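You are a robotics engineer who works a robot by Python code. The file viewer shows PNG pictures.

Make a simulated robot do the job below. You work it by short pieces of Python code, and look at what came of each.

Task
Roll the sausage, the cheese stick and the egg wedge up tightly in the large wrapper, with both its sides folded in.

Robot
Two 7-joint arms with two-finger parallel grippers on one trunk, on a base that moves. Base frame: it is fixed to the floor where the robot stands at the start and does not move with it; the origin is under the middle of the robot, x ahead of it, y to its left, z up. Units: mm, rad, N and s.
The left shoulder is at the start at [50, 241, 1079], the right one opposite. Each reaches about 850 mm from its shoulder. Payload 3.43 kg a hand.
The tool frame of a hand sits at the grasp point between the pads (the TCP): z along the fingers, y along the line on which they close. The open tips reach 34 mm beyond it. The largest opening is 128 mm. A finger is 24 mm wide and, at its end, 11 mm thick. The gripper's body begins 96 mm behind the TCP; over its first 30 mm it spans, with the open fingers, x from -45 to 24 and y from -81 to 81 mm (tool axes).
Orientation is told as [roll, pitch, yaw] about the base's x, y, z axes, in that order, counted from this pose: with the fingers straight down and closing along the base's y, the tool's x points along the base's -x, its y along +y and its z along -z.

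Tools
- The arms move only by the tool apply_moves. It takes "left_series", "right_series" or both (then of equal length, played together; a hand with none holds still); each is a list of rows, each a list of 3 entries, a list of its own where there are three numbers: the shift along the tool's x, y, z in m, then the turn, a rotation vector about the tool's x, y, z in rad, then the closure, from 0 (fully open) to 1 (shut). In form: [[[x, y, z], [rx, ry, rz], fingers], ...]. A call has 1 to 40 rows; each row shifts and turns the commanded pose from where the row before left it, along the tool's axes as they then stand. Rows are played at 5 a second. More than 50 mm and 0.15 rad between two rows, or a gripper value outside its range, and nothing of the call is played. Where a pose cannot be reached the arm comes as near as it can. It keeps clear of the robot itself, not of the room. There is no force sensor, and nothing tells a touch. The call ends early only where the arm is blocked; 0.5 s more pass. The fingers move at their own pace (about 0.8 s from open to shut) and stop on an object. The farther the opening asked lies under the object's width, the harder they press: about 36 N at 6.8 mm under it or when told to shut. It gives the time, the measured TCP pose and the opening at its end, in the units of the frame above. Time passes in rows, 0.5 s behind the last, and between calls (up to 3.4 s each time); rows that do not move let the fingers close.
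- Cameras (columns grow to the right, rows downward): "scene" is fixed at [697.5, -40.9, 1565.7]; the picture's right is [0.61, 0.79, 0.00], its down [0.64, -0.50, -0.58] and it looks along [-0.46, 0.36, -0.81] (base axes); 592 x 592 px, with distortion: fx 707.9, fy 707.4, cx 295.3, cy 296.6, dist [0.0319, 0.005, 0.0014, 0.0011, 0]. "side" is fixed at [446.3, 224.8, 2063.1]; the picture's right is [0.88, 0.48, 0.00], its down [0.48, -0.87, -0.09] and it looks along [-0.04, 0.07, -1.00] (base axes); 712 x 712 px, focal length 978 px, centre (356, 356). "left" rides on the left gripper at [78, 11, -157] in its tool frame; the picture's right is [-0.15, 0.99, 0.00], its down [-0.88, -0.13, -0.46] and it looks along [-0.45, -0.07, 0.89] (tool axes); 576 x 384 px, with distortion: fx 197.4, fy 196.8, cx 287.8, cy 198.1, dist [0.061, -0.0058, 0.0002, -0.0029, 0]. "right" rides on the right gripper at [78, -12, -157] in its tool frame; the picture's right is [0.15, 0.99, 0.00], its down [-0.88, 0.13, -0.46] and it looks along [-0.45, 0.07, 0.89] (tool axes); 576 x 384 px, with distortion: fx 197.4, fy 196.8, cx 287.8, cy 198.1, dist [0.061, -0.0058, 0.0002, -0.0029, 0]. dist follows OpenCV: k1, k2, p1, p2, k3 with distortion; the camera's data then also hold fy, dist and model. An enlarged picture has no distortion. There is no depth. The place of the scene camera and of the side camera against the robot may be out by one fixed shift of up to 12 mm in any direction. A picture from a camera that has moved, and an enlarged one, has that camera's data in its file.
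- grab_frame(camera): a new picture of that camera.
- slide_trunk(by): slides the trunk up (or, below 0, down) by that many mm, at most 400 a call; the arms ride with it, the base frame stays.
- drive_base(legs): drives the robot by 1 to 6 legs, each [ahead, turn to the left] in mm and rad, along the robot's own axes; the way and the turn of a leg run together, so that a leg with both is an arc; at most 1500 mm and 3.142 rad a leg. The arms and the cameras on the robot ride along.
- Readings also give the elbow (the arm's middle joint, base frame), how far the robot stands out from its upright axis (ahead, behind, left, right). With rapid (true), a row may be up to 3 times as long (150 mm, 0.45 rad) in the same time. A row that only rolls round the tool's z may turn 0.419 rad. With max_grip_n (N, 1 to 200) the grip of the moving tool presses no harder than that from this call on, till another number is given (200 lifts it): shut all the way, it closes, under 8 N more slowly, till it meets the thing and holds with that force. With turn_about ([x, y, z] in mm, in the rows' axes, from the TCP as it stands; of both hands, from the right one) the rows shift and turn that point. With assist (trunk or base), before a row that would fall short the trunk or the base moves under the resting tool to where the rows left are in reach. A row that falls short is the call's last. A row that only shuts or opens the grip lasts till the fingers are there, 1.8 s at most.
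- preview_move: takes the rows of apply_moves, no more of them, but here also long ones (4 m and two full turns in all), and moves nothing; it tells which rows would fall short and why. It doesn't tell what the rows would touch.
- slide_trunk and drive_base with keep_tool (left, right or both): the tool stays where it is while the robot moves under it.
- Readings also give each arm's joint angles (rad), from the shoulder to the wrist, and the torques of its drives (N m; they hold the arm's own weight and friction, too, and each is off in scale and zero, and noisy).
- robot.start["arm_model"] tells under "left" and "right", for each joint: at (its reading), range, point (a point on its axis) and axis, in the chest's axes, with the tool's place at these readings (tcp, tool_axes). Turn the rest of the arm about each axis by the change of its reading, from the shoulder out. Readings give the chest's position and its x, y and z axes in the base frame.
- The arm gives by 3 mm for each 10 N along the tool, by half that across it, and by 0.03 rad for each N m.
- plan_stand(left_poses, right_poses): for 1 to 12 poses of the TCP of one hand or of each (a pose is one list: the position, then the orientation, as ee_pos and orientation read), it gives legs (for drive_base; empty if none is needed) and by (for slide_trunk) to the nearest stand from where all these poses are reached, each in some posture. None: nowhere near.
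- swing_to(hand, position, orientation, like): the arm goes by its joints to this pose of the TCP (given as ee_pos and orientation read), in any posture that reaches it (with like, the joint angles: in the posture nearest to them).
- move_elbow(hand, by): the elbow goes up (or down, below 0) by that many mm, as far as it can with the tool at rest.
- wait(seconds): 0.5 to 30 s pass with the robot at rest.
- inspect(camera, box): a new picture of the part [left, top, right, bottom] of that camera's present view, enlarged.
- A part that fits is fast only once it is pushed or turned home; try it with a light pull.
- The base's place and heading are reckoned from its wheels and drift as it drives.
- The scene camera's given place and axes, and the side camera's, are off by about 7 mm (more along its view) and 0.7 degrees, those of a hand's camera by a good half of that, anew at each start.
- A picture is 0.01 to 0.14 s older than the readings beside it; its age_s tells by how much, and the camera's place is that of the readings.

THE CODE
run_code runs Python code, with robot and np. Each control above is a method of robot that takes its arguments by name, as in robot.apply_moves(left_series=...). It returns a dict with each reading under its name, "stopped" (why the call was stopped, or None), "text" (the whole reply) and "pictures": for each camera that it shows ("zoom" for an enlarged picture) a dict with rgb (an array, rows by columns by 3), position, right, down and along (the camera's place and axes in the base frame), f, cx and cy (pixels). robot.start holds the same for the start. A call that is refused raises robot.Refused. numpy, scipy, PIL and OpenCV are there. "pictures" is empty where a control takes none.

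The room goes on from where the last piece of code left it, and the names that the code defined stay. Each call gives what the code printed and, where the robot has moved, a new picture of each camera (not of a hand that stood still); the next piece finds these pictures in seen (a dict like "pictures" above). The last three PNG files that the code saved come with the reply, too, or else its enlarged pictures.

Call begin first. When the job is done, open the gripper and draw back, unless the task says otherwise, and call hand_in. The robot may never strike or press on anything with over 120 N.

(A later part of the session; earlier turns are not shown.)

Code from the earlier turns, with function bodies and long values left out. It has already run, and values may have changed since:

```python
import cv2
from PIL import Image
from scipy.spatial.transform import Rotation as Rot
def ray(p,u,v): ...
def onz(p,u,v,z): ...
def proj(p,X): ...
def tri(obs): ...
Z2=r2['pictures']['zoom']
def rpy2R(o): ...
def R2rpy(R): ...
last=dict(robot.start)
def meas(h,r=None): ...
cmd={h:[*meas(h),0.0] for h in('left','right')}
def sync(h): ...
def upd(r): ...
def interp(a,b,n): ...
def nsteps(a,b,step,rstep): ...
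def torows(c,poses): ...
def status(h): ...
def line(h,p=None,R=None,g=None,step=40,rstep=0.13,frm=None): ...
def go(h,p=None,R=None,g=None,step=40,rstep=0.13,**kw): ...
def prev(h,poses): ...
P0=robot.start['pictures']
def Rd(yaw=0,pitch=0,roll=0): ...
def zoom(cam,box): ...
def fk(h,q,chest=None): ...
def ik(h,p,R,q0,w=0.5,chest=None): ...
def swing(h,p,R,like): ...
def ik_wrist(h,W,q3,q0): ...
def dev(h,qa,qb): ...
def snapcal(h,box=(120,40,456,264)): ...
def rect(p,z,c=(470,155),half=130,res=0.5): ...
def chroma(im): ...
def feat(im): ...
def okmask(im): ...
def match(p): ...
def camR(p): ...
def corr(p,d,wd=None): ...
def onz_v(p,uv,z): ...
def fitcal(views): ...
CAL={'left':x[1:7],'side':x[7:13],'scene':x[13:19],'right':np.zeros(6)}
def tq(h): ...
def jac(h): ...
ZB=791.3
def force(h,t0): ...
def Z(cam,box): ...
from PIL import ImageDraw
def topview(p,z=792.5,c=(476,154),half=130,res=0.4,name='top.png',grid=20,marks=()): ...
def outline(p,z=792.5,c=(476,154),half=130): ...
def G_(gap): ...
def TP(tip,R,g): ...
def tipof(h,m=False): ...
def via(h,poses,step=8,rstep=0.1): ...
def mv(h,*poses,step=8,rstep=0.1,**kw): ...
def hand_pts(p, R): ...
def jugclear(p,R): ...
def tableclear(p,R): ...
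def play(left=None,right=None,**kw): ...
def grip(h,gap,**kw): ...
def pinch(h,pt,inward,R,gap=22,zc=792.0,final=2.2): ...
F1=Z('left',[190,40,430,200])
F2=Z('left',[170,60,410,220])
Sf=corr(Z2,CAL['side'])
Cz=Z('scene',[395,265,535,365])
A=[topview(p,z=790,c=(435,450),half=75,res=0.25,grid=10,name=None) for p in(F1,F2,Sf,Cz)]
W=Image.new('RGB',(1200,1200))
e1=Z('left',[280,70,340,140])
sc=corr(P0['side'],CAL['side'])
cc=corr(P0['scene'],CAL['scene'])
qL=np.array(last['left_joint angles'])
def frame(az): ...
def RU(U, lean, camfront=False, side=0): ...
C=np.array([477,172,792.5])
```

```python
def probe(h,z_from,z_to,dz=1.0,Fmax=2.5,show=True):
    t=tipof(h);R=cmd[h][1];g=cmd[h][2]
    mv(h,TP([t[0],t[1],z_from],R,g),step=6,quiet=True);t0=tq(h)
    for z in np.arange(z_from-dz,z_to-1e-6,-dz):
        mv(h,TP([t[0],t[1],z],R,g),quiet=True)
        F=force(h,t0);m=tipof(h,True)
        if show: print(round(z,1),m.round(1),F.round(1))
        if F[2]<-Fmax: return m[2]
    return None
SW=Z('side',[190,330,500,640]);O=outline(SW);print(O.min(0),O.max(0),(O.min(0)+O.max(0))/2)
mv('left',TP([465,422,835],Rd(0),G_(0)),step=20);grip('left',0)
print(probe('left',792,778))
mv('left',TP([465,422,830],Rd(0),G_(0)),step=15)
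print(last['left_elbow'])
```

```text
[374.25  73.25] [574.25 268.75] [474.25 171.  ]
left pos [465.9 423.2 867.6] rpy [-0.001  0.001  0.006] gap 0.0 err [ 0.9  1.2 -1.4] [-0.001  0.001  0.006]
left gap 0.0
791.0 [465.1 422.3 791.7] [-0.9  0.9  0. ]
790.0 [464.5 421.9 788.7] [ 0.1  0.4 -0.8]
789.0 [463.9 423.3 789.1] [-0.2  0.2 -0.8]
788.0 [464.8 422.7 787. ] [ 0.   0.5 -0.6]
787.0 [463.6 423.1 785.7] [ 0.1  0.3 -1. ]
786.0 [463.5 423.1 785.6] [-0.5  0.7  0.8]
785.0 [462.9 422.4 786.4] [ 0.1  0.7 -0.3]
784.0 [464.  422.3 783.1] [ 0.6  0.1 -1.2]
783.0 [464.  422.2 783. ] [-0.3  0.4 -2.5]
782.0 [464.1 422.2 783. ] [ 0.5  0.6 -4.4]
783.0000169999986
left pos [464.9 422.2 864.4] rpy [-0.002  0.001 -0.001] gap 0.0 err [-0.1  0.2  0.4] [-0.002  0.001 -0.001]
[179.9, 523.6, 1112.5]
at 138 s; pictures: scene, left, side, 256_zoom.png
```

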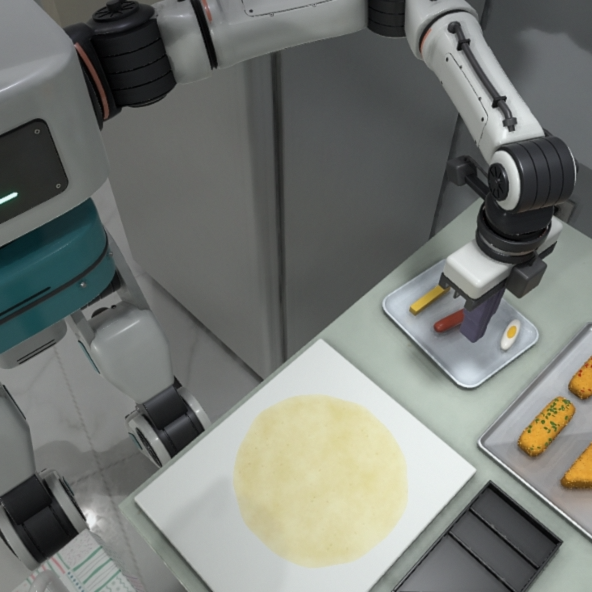

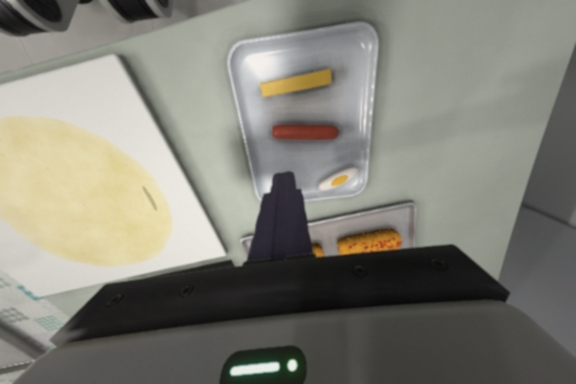

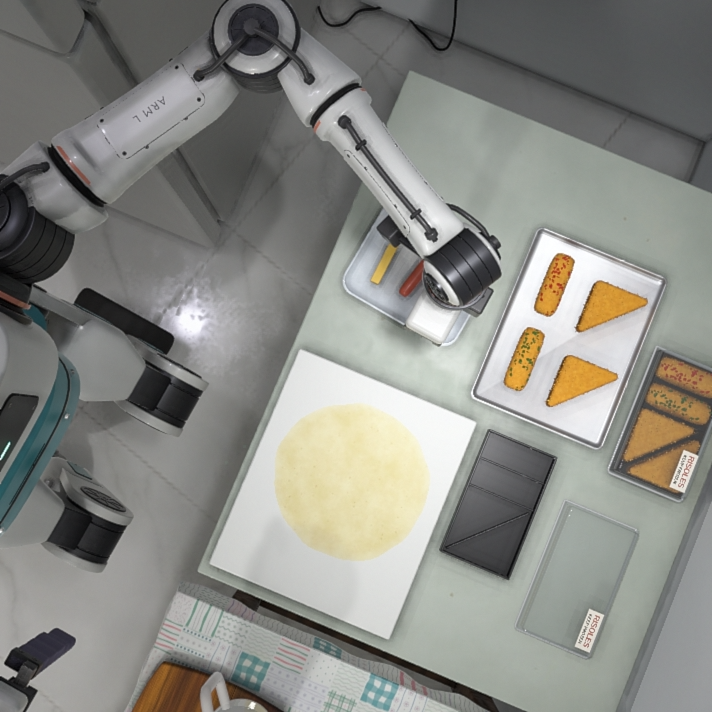

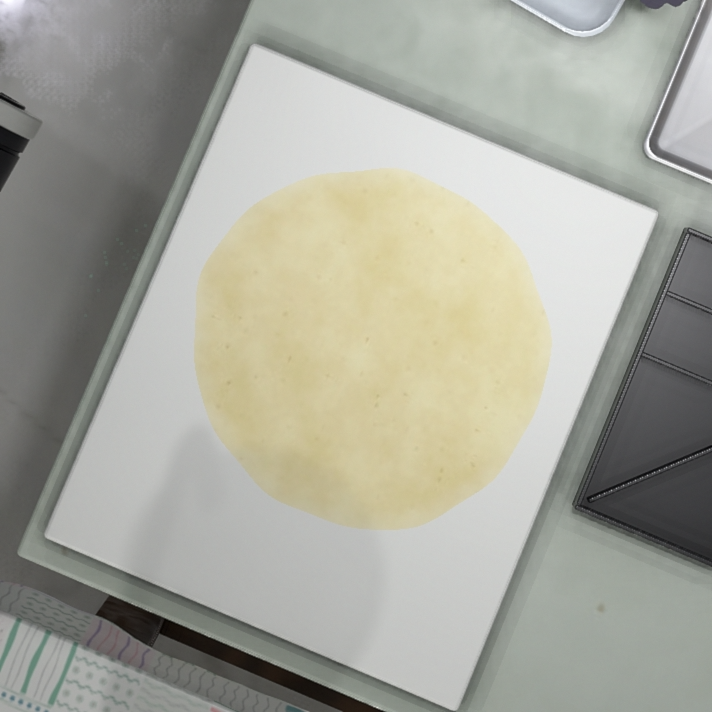

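```python
U,V=frame(np.radians(240))
C=np.array([474.5,171,0.])
ou=(O-C[:2])@U[:2];ov=(O-C[:2])@V[:2];print(U,V,ou.min(),ou.max(),ov.min(),ov.max())
C=C+U*(ou.min()+ou.max())/2+V*(ov.min()+ov.max())/2;print(C)
def W_(u,v,z=0): return C+u*U+v*V+np.array([0,0,ZB+z])
def uvz(p): d=np.array(p)-C;return np.array([d@U,d@V,p[2]-ZB])
Rc=Rd(np.radians(1.7),0.22)
grip('left',79)
mv('left',TP([377.5,446.3,822],Rc,G_(79)),step=15);print(last['left_elbow'])
t0=tq('left')
mv('left',TP([377.5,446.3,800],Rc,G_(79)),step=6)
a=Z('left',[200,110,380,230])
mv('left',TP([377.5,446.3,787.5],Rc,G_(79)),step=3);print(force('left',t0).round(1),tipof('left',True),last['left_elbow'])
a=Z('left',[200,110,380,230])
```

```text
[-0.5       -0.8660254  0.       ] [ 0.8660254 -0.5        0.       ] -100.68571648019228 95.55655135559343 -99.33283079722224 101.2886021631623
[476.62916512 172.73205081   0.        ]
left gap 79.1
left pos [386.7 446.4 853.8] rpy [-0.003  0.219  0.032] gap 79.1 err [ 1.8 -0.1 -1.4] [-0.003 -0.001  0.003]
[146.7, 534.3, 1102.6]
left pos [385.3 446.8 833. ] rpy [-0.001  0.221  0.031] gap 79.1 err [ 0.4  0.3 -0.2] [-0.001  0.001  0.002]
left pos [385.3 447.9 820.6] rpy [-0.001  0.221  0.032] gap 79.1 err [ 0.4  1.4 -0.1] [-0.001  0.001  0.003]
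[-2.   1.4  2.2] [377.85192316 447.62756275 787.42693971] [151.3, 537.8, 1091.8]
at 143 s; pictures: scene, left, side, 292_zoom.png, 295_zoom.png
```

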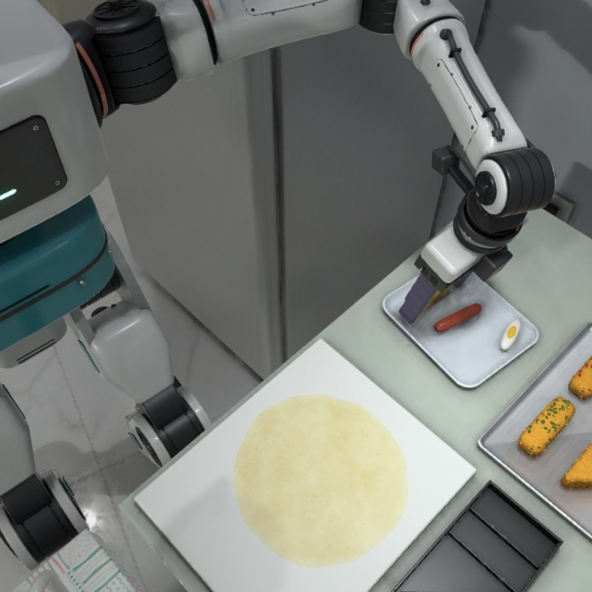

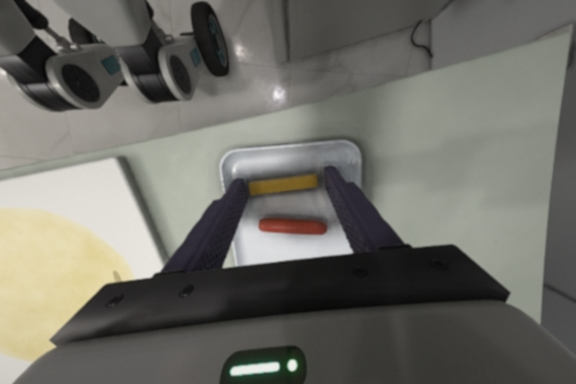

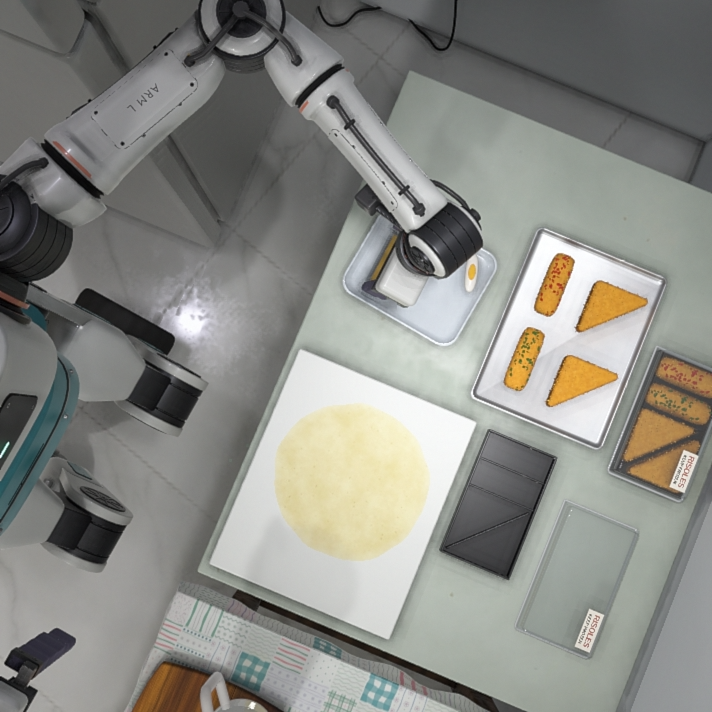

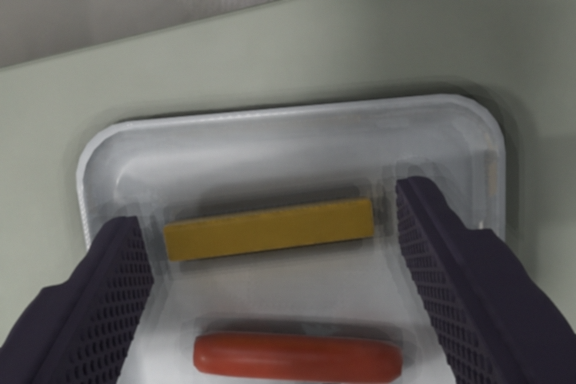

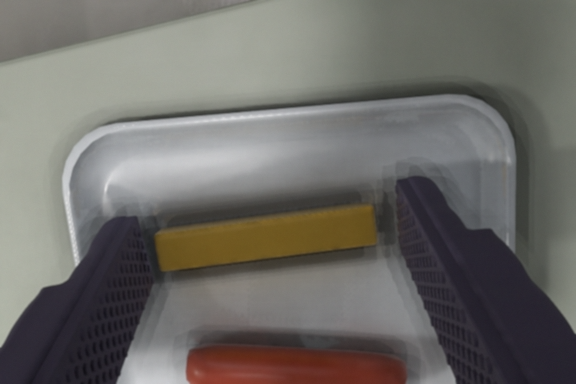

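```python
grip('left',60,max_grip_n=6)
print(tipof('left',True))
mv('left',TP([377.5,446.3,835],Rc,G_(60)),step=10)
Rp=Rd(np.radians(60),0.22)
mv('left',TP(W_(-16,0,45),Rp,G_(60)),step=25,rstep=0.12)
mv('left',TP(W_(-16,0,14),Rp,G_(60)),step=8)
a=Z('left',[200,110,380,230])
```

```text
left gap 67.5
[377.85192316 447.62756275 787.42693971]
left pos [382.1 448.1 867.4] rpy [-0.003  0.219  0.032] gap 67.5 err [-2.8  1.6 -0.8] [-0.003 -0.001  0.003]
left pos [487.1 192.9 870.7] rpy [0.004 0.223 1.047] gap 67.5 err [-1.2 -0.1  1.2] [-0.001  0.005 -0.001]
left pos [488.1 192.8 837.8] rpy [0.    0.218 1.043] gap 67.5 err [-0.2 -0.2 -0.7] [ 0.002 -0.001 -0.004]
at 150 s; pictures: scene, left, side, 307_zoom.png
```

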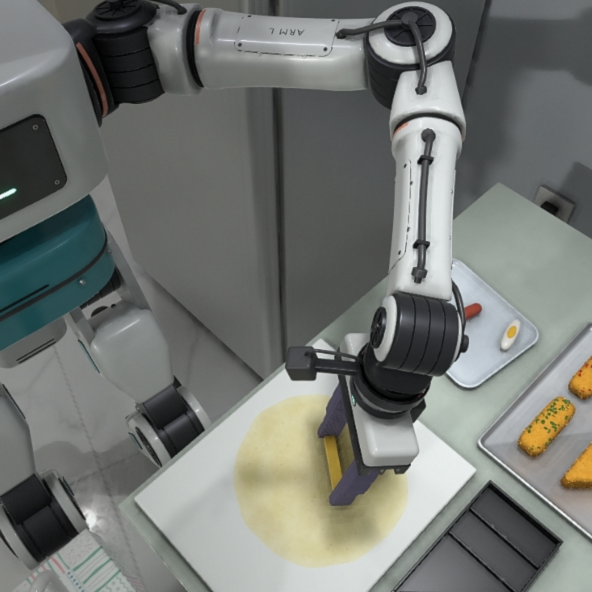

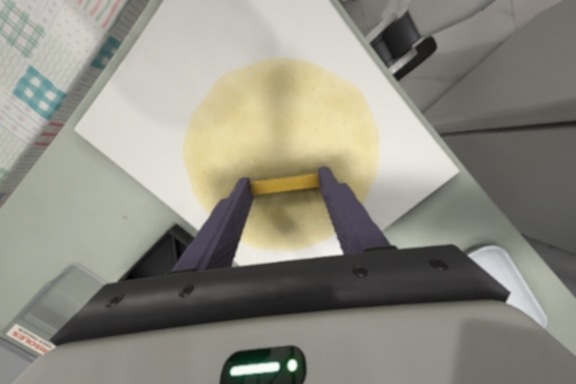

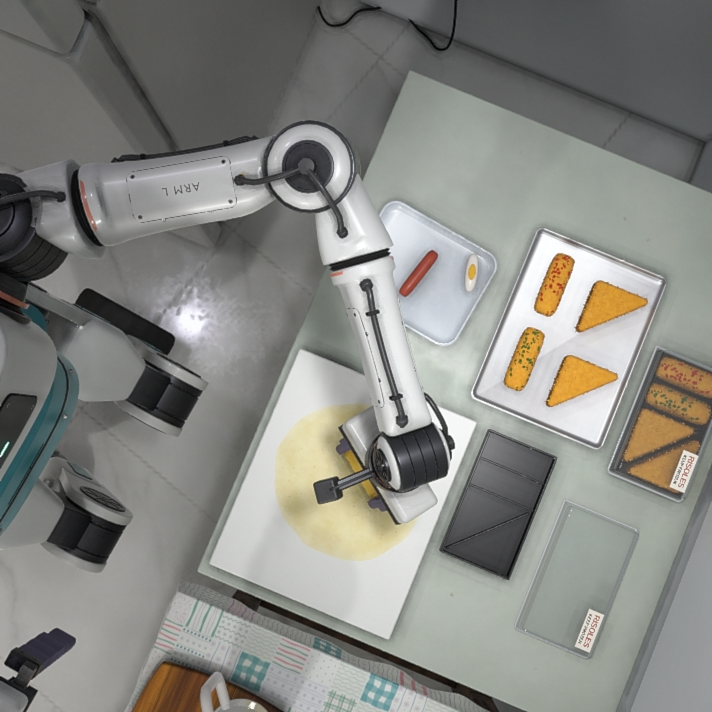

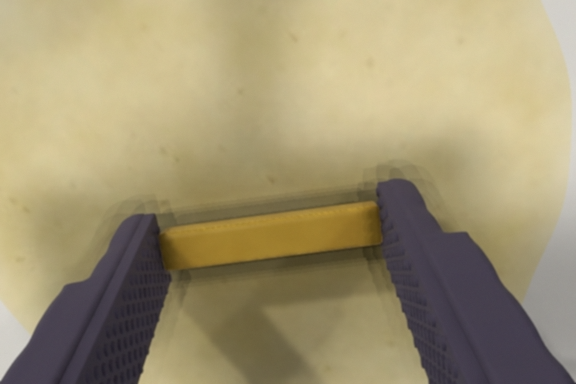

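```python
t0=tq('left')
mv('left',TP(W_(-16,0,6.8),Rp,G_(60)),step=2.5);print(uvz(tipof('left',True)).round(1),force('left',t0).round(1))
grip('left',78,max_grip_n=200)
mv('left',TP(W_(-16,0,50),Rp,G_(78)),step=8)
def uvview(p,z=1.2,c=(0,0),half=120,res=0.4,name='top.png',grid=20):
    n=int(2*half/res);a=(np.arange(n)-n/2+.5)*res
    # picture: up=+u, left=+v
    uu=c[0]-a[:,None]+0*a[None,:];vv=c[1]-a[None,:]+0*a[:,None]
    P=C+uu.reshape(-1,1)*U+vv.reshape(-1,1)*V+np.array([0,0,ZB+z])
    Q=P-np.array(p['position']);d=Q@p['along'];uv=np.stack([p['cx']+p['f']*(Q@p['right'])/d,p['cy']+p['f']*(Q@p['down'])/d],1)
    uv[d<1]=-100
    uv=uv.reshape(n,n,2).astype(np.float32)
    I=Image.fromarray(cv2.remap(np.ascontiguousarray(p['rgb']),uv[...,0],uv[...,1],cv2.INTER_CUBIC));dr=ImageDraw.Draw(I,'RGBA')
    for x in np.arange(np.ceil((c[0]-half)/grid)*grid,c[0]+half,grid):
        v=n/2-(x-c[0])/res-.5;dr.line([(0,v),(n,v)],fill=(0,0,255,45));dr.text((1,v-10),'u%d'%x,fill=(0,0,255,255))
    for y in np.arange(np.ceil((c[1]-half)/grid)*grid,c[1]+half,grid):
        u=n/2-(y-c[1])/res-.5;dr.line([(u,0),(u,n)],fill=(0,0,255,45));dr.text((u+1,1),'v%d'%y,fill=(0,0,255,255))
    if name: I.save(name)
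    return I
Rs=Rd(np.radians(-7.1),0.0)
mv('left',TP([424,451,835],Rs,G_(82)),step=25,rstep=0.12);grip('left',82);print(last['left_elbow'])
mv('left',TP([424,451,802],Rs,G_(82)),step=8)
mv('left',TP([424,451,785.5],Rs,G_(82)),step=3);print(tipof('left',True),last['left_elbow'])
a=Z('left',[200,110,380,230]);Image.fromarray(a['rgb']).save('a.png')
uvview(Z('side',[250,380,450,580]),z=14,c=(-20,0),half=60,res=0.2,grid=10);
```

```text
left pos [487.1 192.6 830.9] rpy [0.    0.217 1.043] gap 67.5 err [-1.2 -0.4 -0.4] [ 0.003 -0.002 -0.004]
[-15.1  -0.9   6.4] [ 0.5 -0.4  0. ]
left gap 77.5
left pos [487.  194.3 874.1] rpy [0.    0.217 1.043] gap 77.5 err [-1.3  1.3 -0.4] [ 0.003 -0.002 -0.004]
left pos [421.7 452.6 869.6] rpy [-0.003  0.001 -0.127] gap 86.8 err [-2.3  1.6  0.6] [-0.003  0.001 -0.003]
left gap 81.5
[133.8, 538.3, 1098.0]
left pos [422.8 451.  836.5] rpy [ 0.     0.006 -0.127] gap 81.5 err [-1.2  0.   0.5] [ 0.001  0.006 -0.003]
left pos [423.1 451.9 819. ] rpy [ 0.     0.006 -0.125] gap 81.5 err [-0.9  0.9 -0.5] [ 0.001  0.006 -0.001]
[422.89759289 451.92543349 785.000612  ] [139.1, 537.3, 1093.7]
at 160 s; pictures: scene, left, side, a.png, top.png
```

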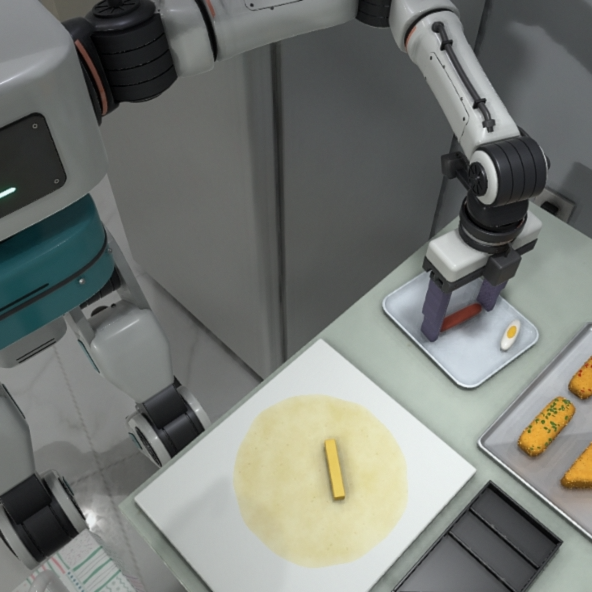

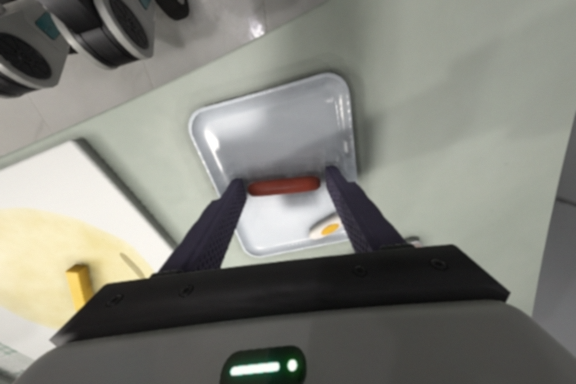

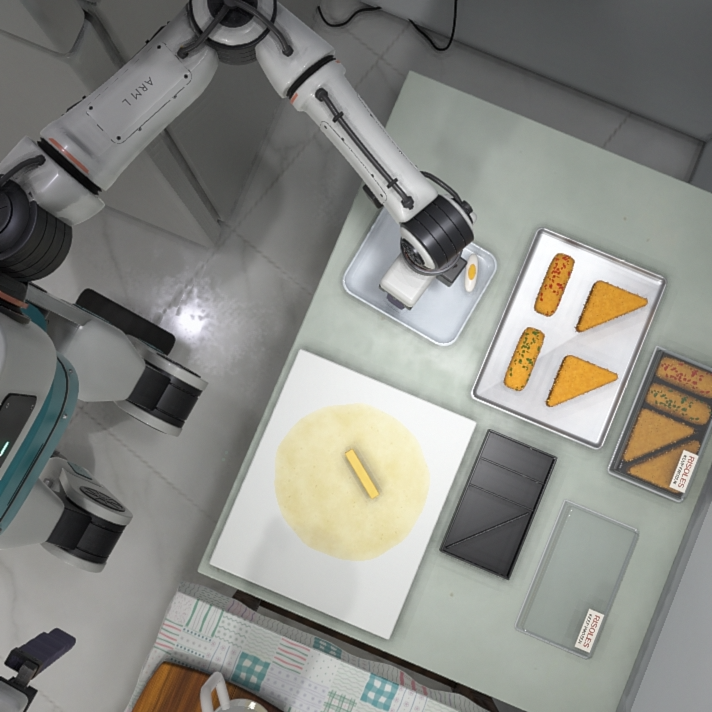

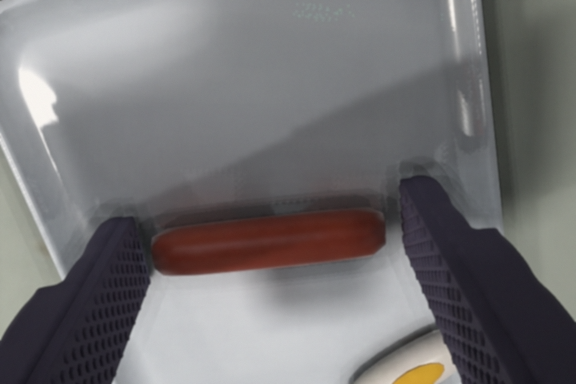

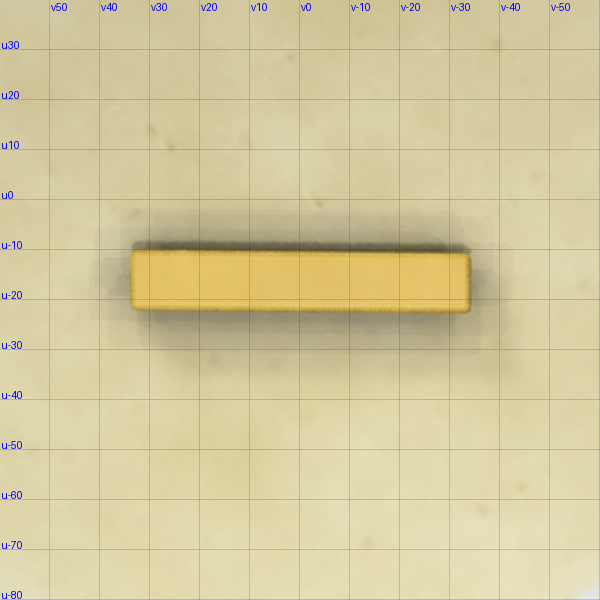

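```python
grip('left',64,max_grip_n=6)
mv('left',TP([424,451,835],Rs,G_(64)),step=10);print(last['left_finger_gap'])
Rp=Rd(np.radians(60),0.0)
mv('left',TP(W_(-31,0,45),Rp,G_(64)),step=25,rstep=0.12)
mv('left',TP(W_(-31,0,12),Rp,G_(64)),step=6);print(uvz(tipof('left',True)).round(1))
a=Z('left',[200,110,380,230])
uvview(a,z=15.5,c=(-20,0),half=60,res=0.2,grid=10);
```

```text
left gap 71.2
left pos [423.1 450.5 868.8] rpy [ 0.     0.006 -0.125] gap 71.2 err [-0.9 -0.5 -0.2] [ 0.001  0.006 -0.001]
71.2
left pos [488.1 199.8 871.5] rpy [-0.005  0.     1.044] gap 71.2 err [-4.   0.2  1.2] [-0.003 -0.004 -0.003]
left pos [489.  200.  836.6] rpy [-0.003  0.001  1.05 ] gap 71.2 err [-3.1  0.4 -0.7] [-0.002 -0.002  0.003]
[-29.8  -2.8  11.3]
at 168 s; pictures: scene, left, side, top.png
```

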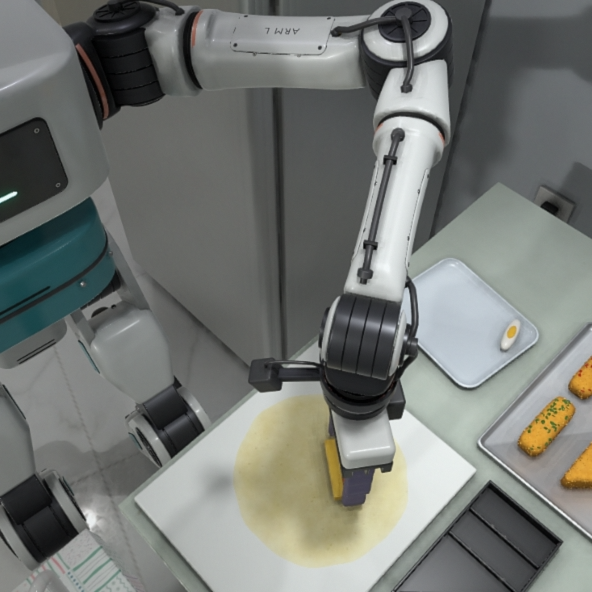

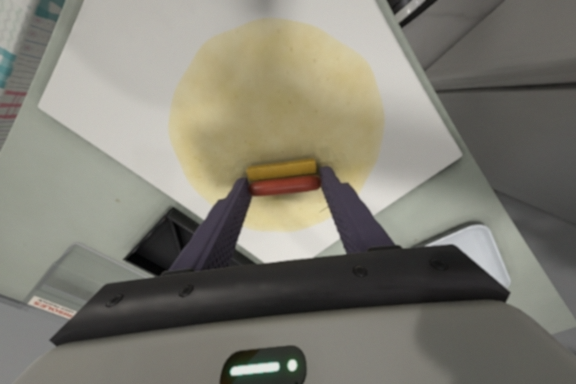

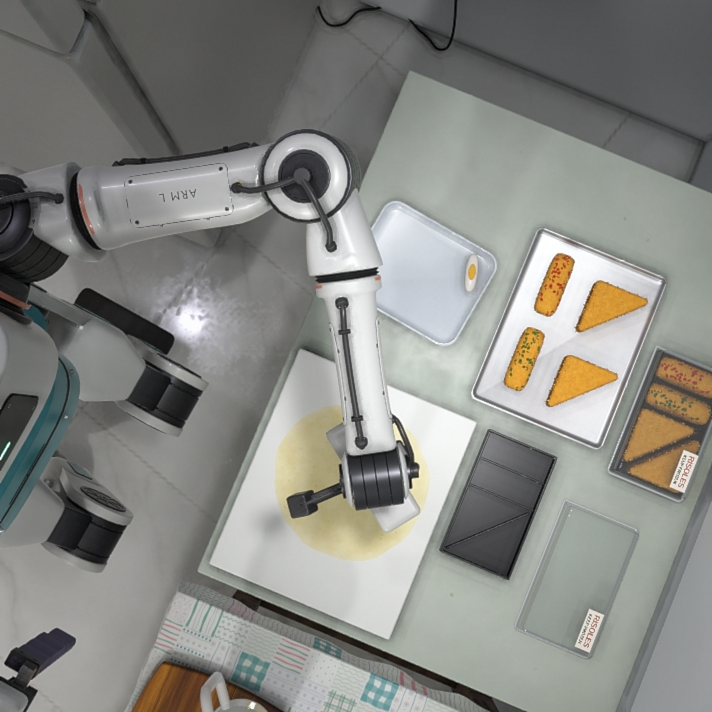

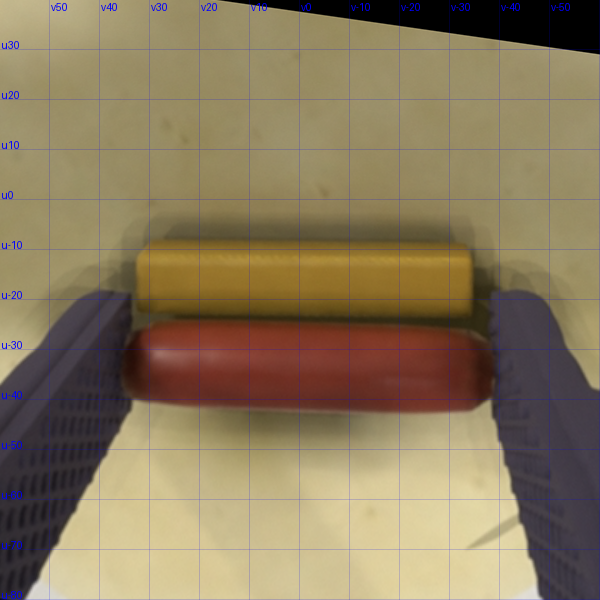

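```python
Rp=Rd(np.radians(61),0.0)
mv('left',TP(W_(-30.5,2.5,12),Rp,G_(64)));print(uvz(tipof('left',True)).round(1))
t0=tq('left')
mv('left',TP(W_(-30.5,2.5,4.6),Rp,G_(64)),step=2.5);print(uvz(tipof('left',True)).round(1),force('left',t0).round(1))
a=Z('left',[200,110,380,230])
uvview(a,z=9.4,c=(-20,0),half=60,res=0.2,grid=10);
```

```text
left pos [492.  197.6 836.9] rpy [ 0.004 -0.002  1.065] gap 71.2 err [-2.  -0.3 -0.4] [0.004 0.003 0.   ]
[-29.3   0.7  11.6]
left pos [494.4 196.8 829.2] rpy [0.002 0.    1.065] gap 71.2 err [ 0.4 -1.1 -0.7] [0.001 0.002 0.   ]
[-29.7   3.3   3.9] [ 0.5 -1.8 -0.9]
at 170 s; pictures: scene, left, side, top.png
```

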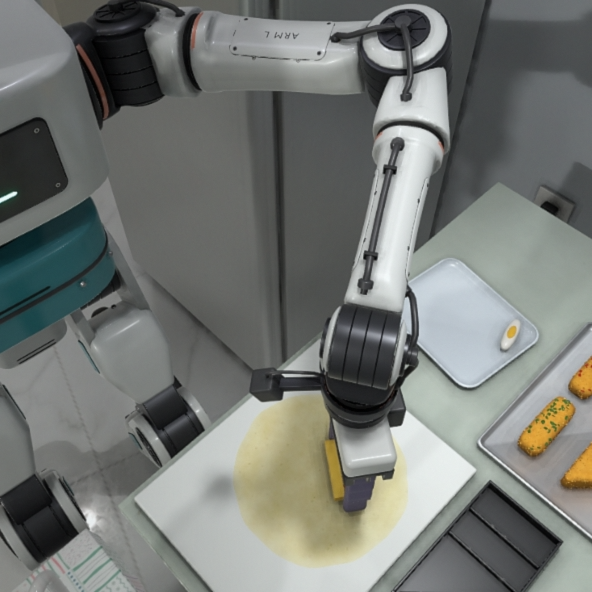

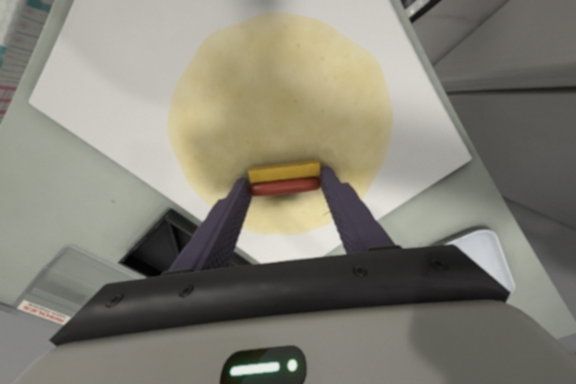

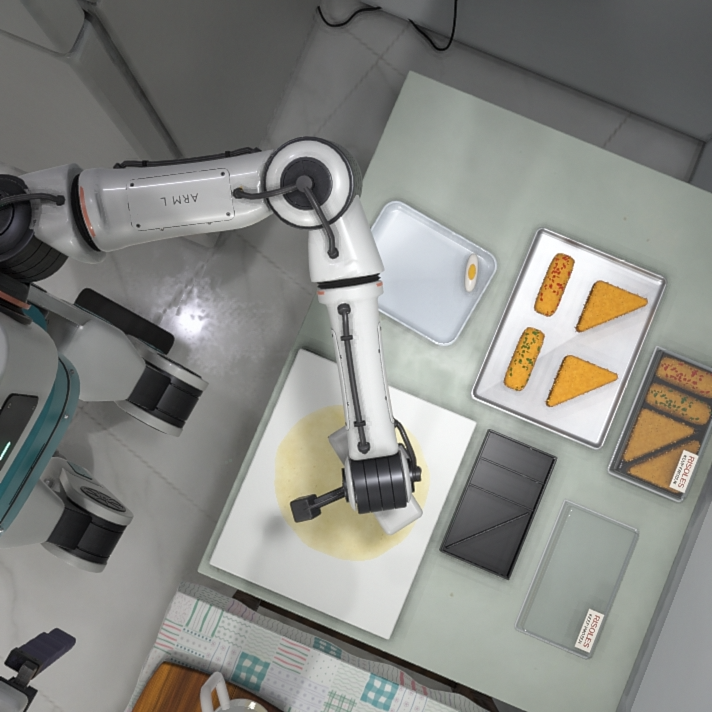

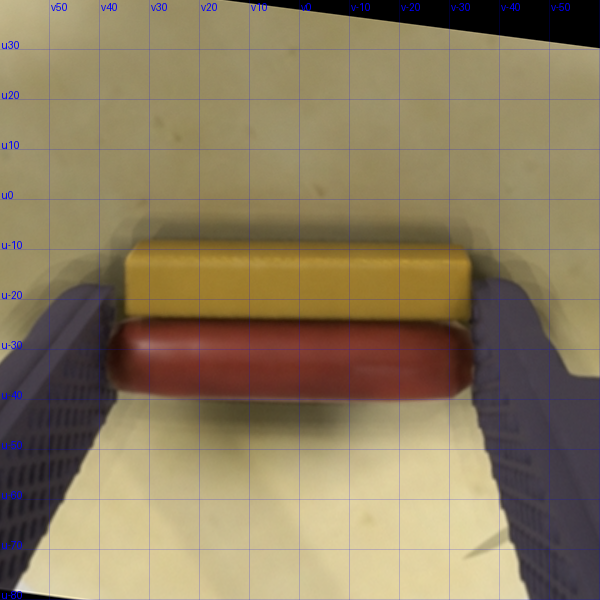

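```python
mv('left',TP(W_(-28.8,0.8,4.5),Rp,G_(64)));print(uvz(tipof('left',True)).round(1))
grip('left',82,max_grip_n=200)
mv('left',TP(W_(-28.8,0.8,55),Rp,G_(82)),step=8)
Re=Rd(np.radians(17-90),0.0)
mv('left',TP([482.5,487,830],Re,G_(24)),step=25,rstep=0.13);grip('left',24)
a=Z('left',[220,100,360,210]);Image.fromarray(a['rgb']).save('a.png')
uvview(Z('side',[250,380,450,580]),z=12,c=(-20,0),half=60,res=0.2,grid=10);
Image.fromarray(Z('scene',[480,300,550,370])['rgb']).save('b.png')
```

```text
left pos [491.1 197.1 829. ] rpy [ 0.    -0.002  1.063] gap 71.2 err [-0.6 -0.2 -0.8] [ 0.002 -0.001 -0.002]
[-28.4   0.3   3.7]
left gap 82.3
left pos [491.9 197.9 879.2] rpy [ 0.001 -0.001  1.063] gap 82.3 err [ 0.2  0.6 -1.1] [ 0.001  0.    -0.002]
left pos [480.  487.8 863.5] rpy [ 0.004  0.    -1.271] gap 24.4 err [-2.5  0.8 -0.5] [ 0.001 -0.004  0.003]
left gap 24.4
at 177 s; pictures: scene, left, side, a.png, top.png, b.png
```

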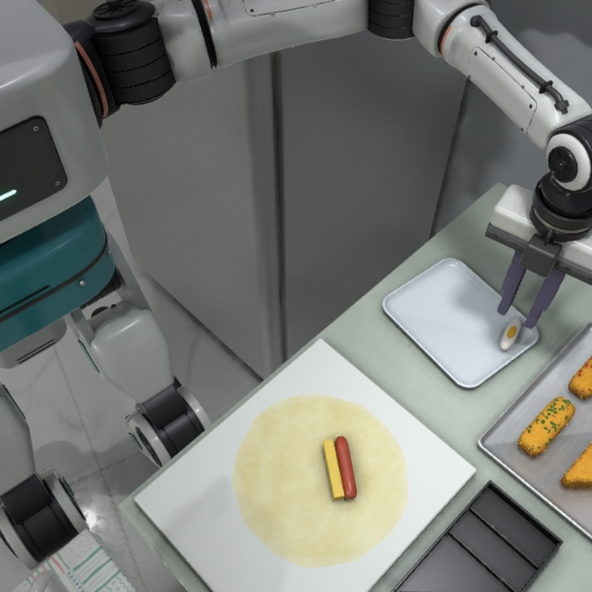

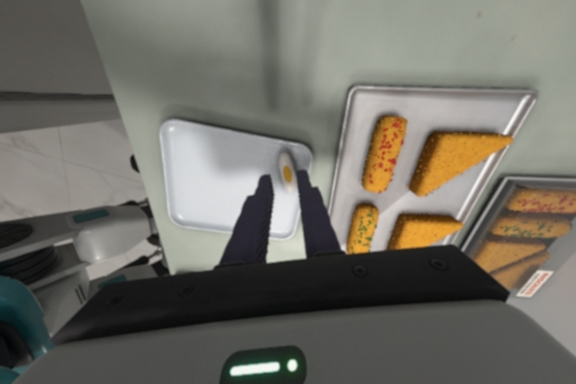

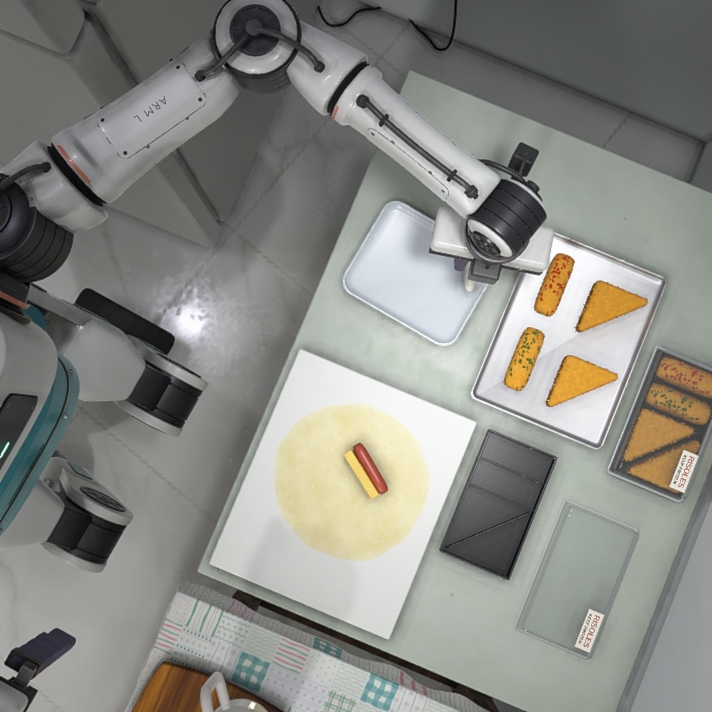

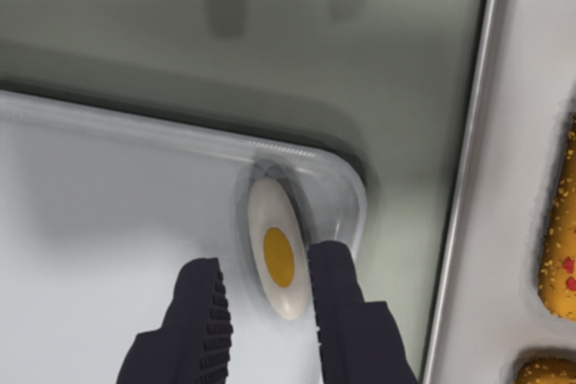

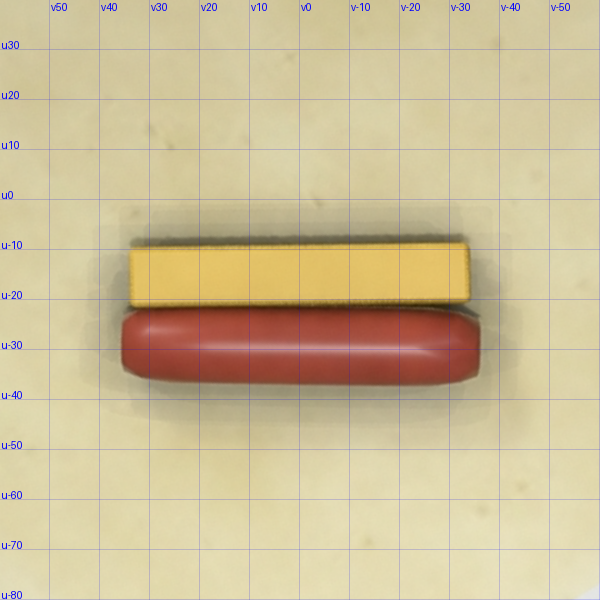

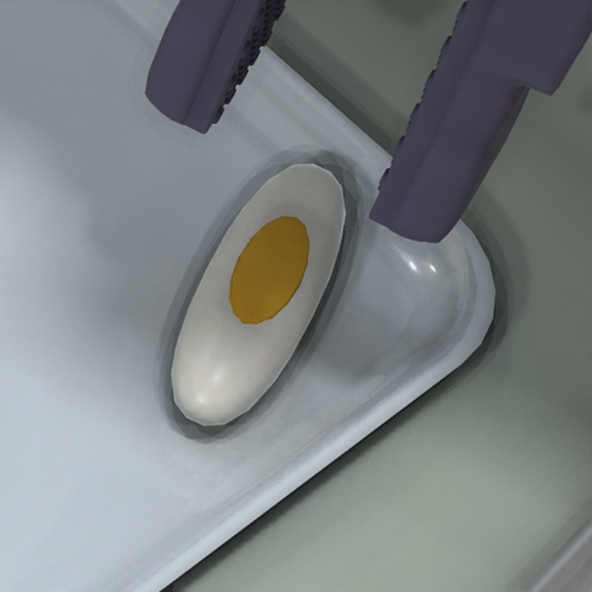

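```python
bz=Z('scene',[480,300,550,370])
print('yolk',tri([(a,279,258),(bz,270,270),(Sf,562,324)]))
print('rim',tri([(bz,495,300),(Sf,660,297)]))
n_=np.array([np.cos(np.radians(17)),np.sin(np.radians(17)),0]);a_=np.array([-n_[1],n_[0],0])
E=np.array([484.5,484.7,0])
c0=E-n_*2.0+a_*2.5
mv('left',TP(c0+[0,0,803],Re,G_(24)),step=6);print('off',((tipof('left',True)-E)@n_).round(1),((tipof('left',True)-E)@a_).round(1))
a=Z('left',[240,130,330,220])
t0=tq('left')
for z in(799,796,793,791):
    mv('left',TP(c0+[0,0,z],Re,G_(24)),quiet=True);F=force('left',t0);m=tipof('left',True)
    print(z,m.round(1),((m-E)@n_).round(1),F.round(1))
    if F[2]<-3: break
a=Z('left',[240,130,330,220])
bz=Z('scene',[480,290,560,370])
```

```text
yolk (array([484.61296998, 484.82161944, 797.56040154]), [0.5, 0.2, 0.5])
rim (array([509.02357955, 509.12764791, 795.04694397]), [0.2, 0.2])
left pos [480.  485.8 837. ] rpy [ 0.004  0.    -1.27 ] gap 24.4 err [-1.9 -0.7  0. ] [ 0.001 -0.004  0.004]
off -3.8 2.4
799 [481.3 486.1 798.4] -2.6 [ 2.1 -1.3 -1.4]
796 [479.9 485.8 796.6] -4.0 [0.  0.4 0.5]
793 [479.4 485.9 793.5] -4.6 [ 2.1 -0.7 -1.1]
791 [479.2 486.7 792.4] -4.4 [ 0.2 -0.5 -0.3]
at 181 s; pictures: scene, left, side, 361_zoom.png, 370_zoom.png, 371_zoom.png
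```

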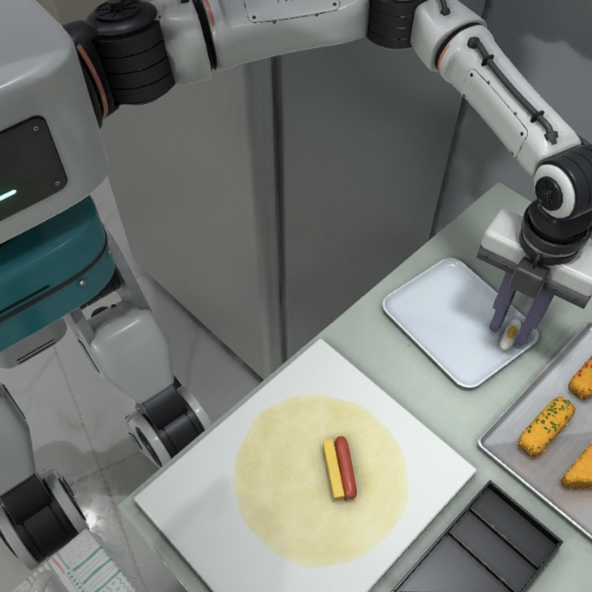

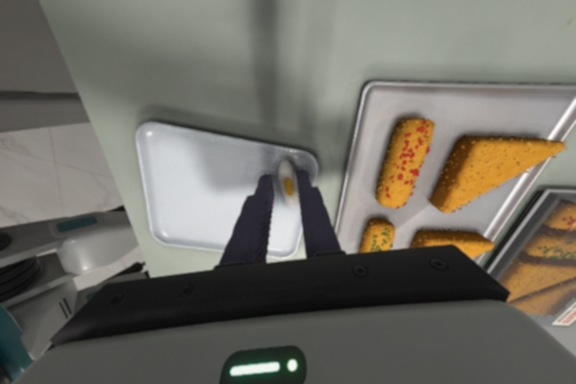

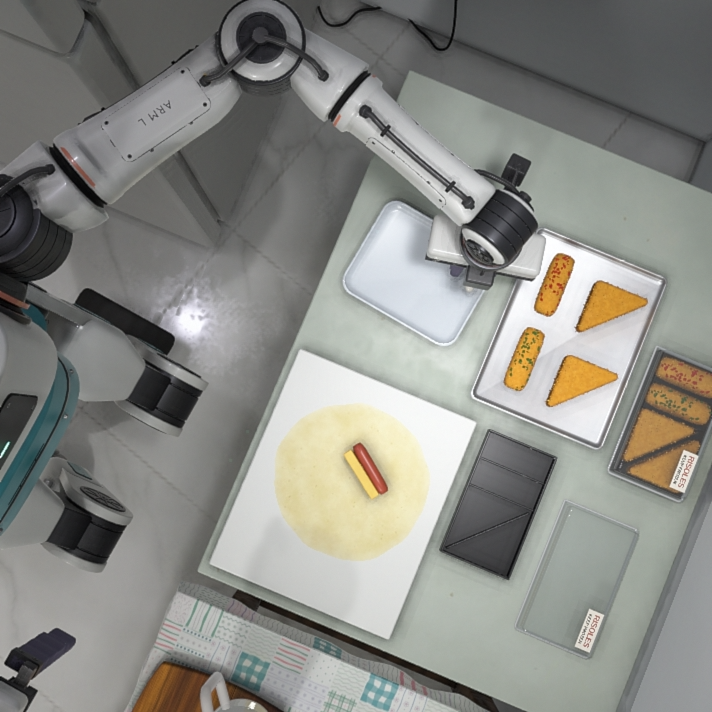

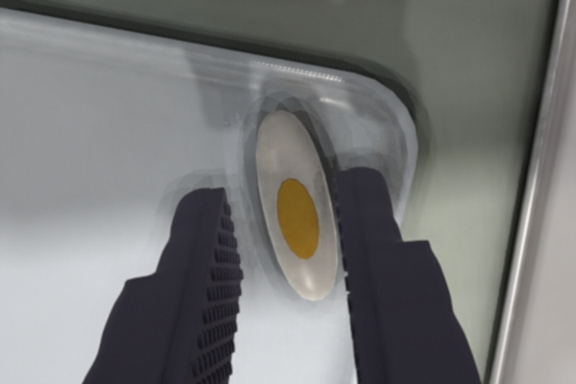

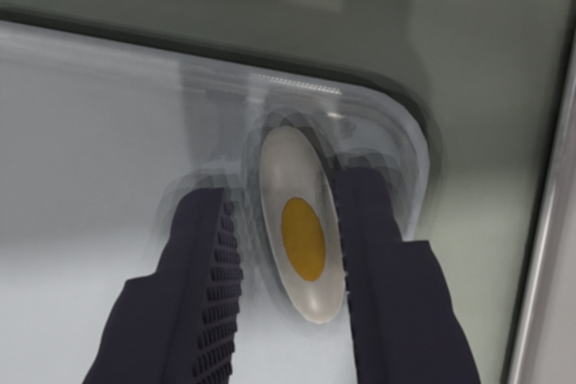

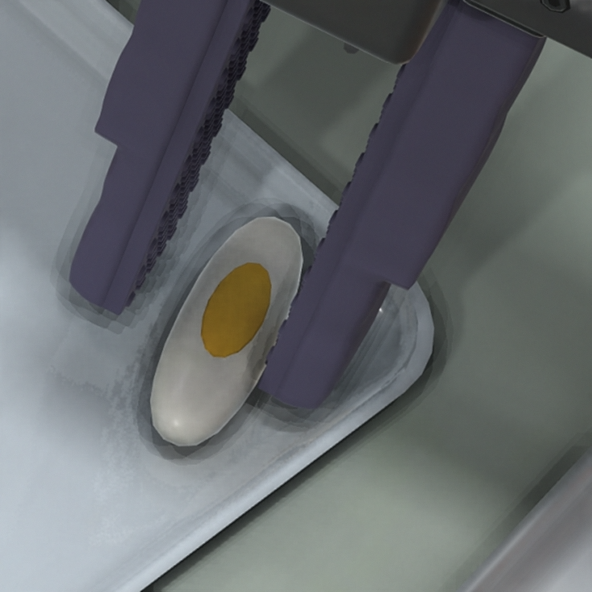

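```python
for z in(789,787.5,786.5):
    mv('left',TP(c0+n_*0.8+[0,0,z],Re,G_(24)),quiet=True);F=force('left',t0);m=tipof('left',True)
    print(z,m.round(1),((m-E)@n_).round(1),F.round(1))
    if F[2]<-3 or m[2]<787.5: break
grip('left',10,max_grip_n=5)
egg_tip=tipof('left',True);print(egg_tip)
mv('left',TP(c0+[0,0,835],Re,G_(10)),step=8);print(last['left_finger_gap'])
a=Z('left',[240,130,330,220])
```

```text
789 [480.5 486.4 790. ] -3.3 [ 1.6 -0.8 -0.8]
787.5 [480.2 485.7 788. ] -3.8 [ 2.1 -1.  -1.2]
786.5 [480.6 488.1 787.5] -2.7 [ 1.5 -0.7 -1.3]
left gap 15.5
[480.82989337 488.14029409 787.400272  ]
left pos [480.6 486.  868.4] rpy [ 0.005  0.    -1.27 ] gap 15.6 err [-1.3 -0.5 -0.6] [ 0.001 -0.005  0.004]
15.6
at 188 s; pictures: scene, left, side, 385_zoom.png
```

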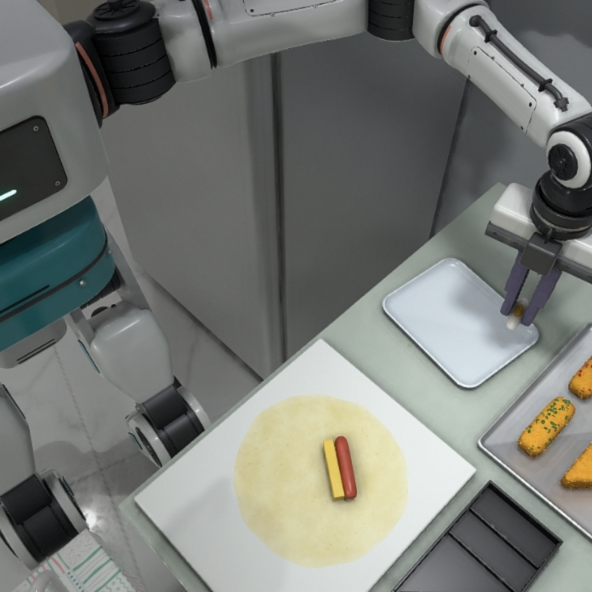

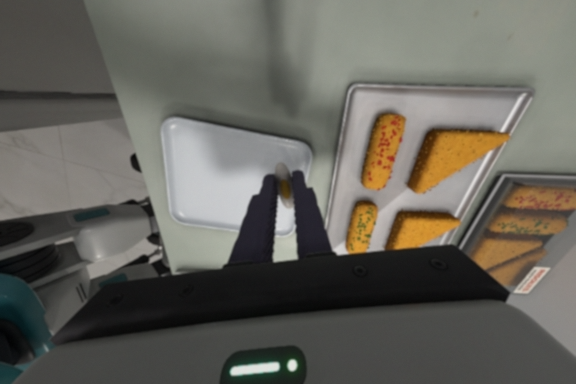

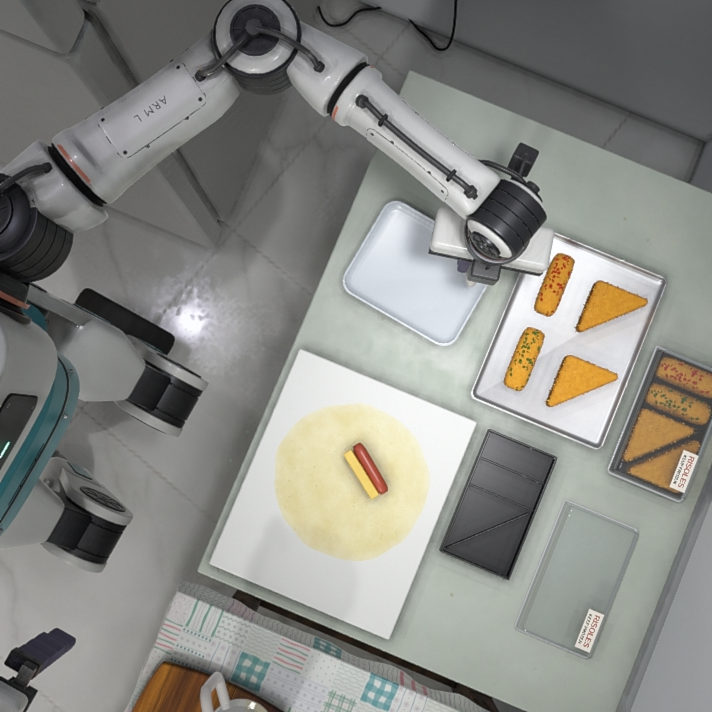

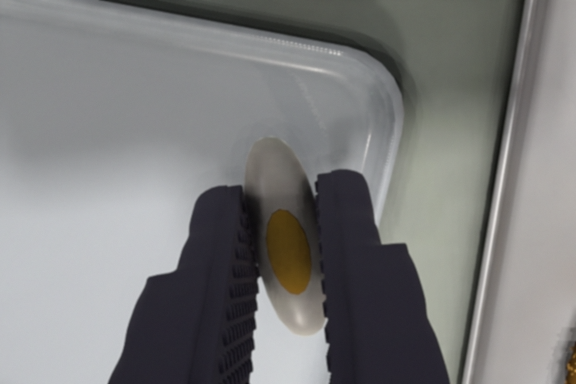

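```python
Rp=Rd(np.radians(-30),0.0)
mv('left',TP(W_(-18,-3.5,55),Rp,G_(10)),step=25,rstep=0.12)
mv('left',TP(W_(-18,-3.5,24),Rp,G_(10)),step=6);print(uvz(tipof('left',True)).round(1))
mv('left',TP(W_(-18,-3.5,21.5),Rp,G_(10)),step=6);print(uvz(tipof('left',True)).round(1))
a=Z('left',[230,120,340,230]);Image.fromarray(a['rgb']).save('a.png')
b=Z('scene',[300,420,390,510]);Image.fromarray(b['rgb']).save('b.png')
uvview(a,z=20,c=(-20,0),half=60,res=0.2,grid=10);
```

```text
left pos [481.3 190.  880. ] rpy [-0.001 -0.007 -0.525] gap 15.6 err [-1.3 -0.1 -0.3] [-0.004 -0.006 -0.001]
left pos [480.  189.  847.6] rpy [-0.001 -0.007 -0.527] gap 15.6 err [-2.6 -1.1 -1.7] [-0.004 -0.006 -0.003]
[-15.7  -5.   22.3]
left pos [481.6 189.5 845.5] rpy [-0.001 -0.007 -0.527] gap 15.6 err [-1.  -0.6 -1.3] [-0.004 -0.006 -0.003]
[-17.   -3.8  20.2]
at 193 s; pictures: scene, left, side, a.png, b.png, top.png
```

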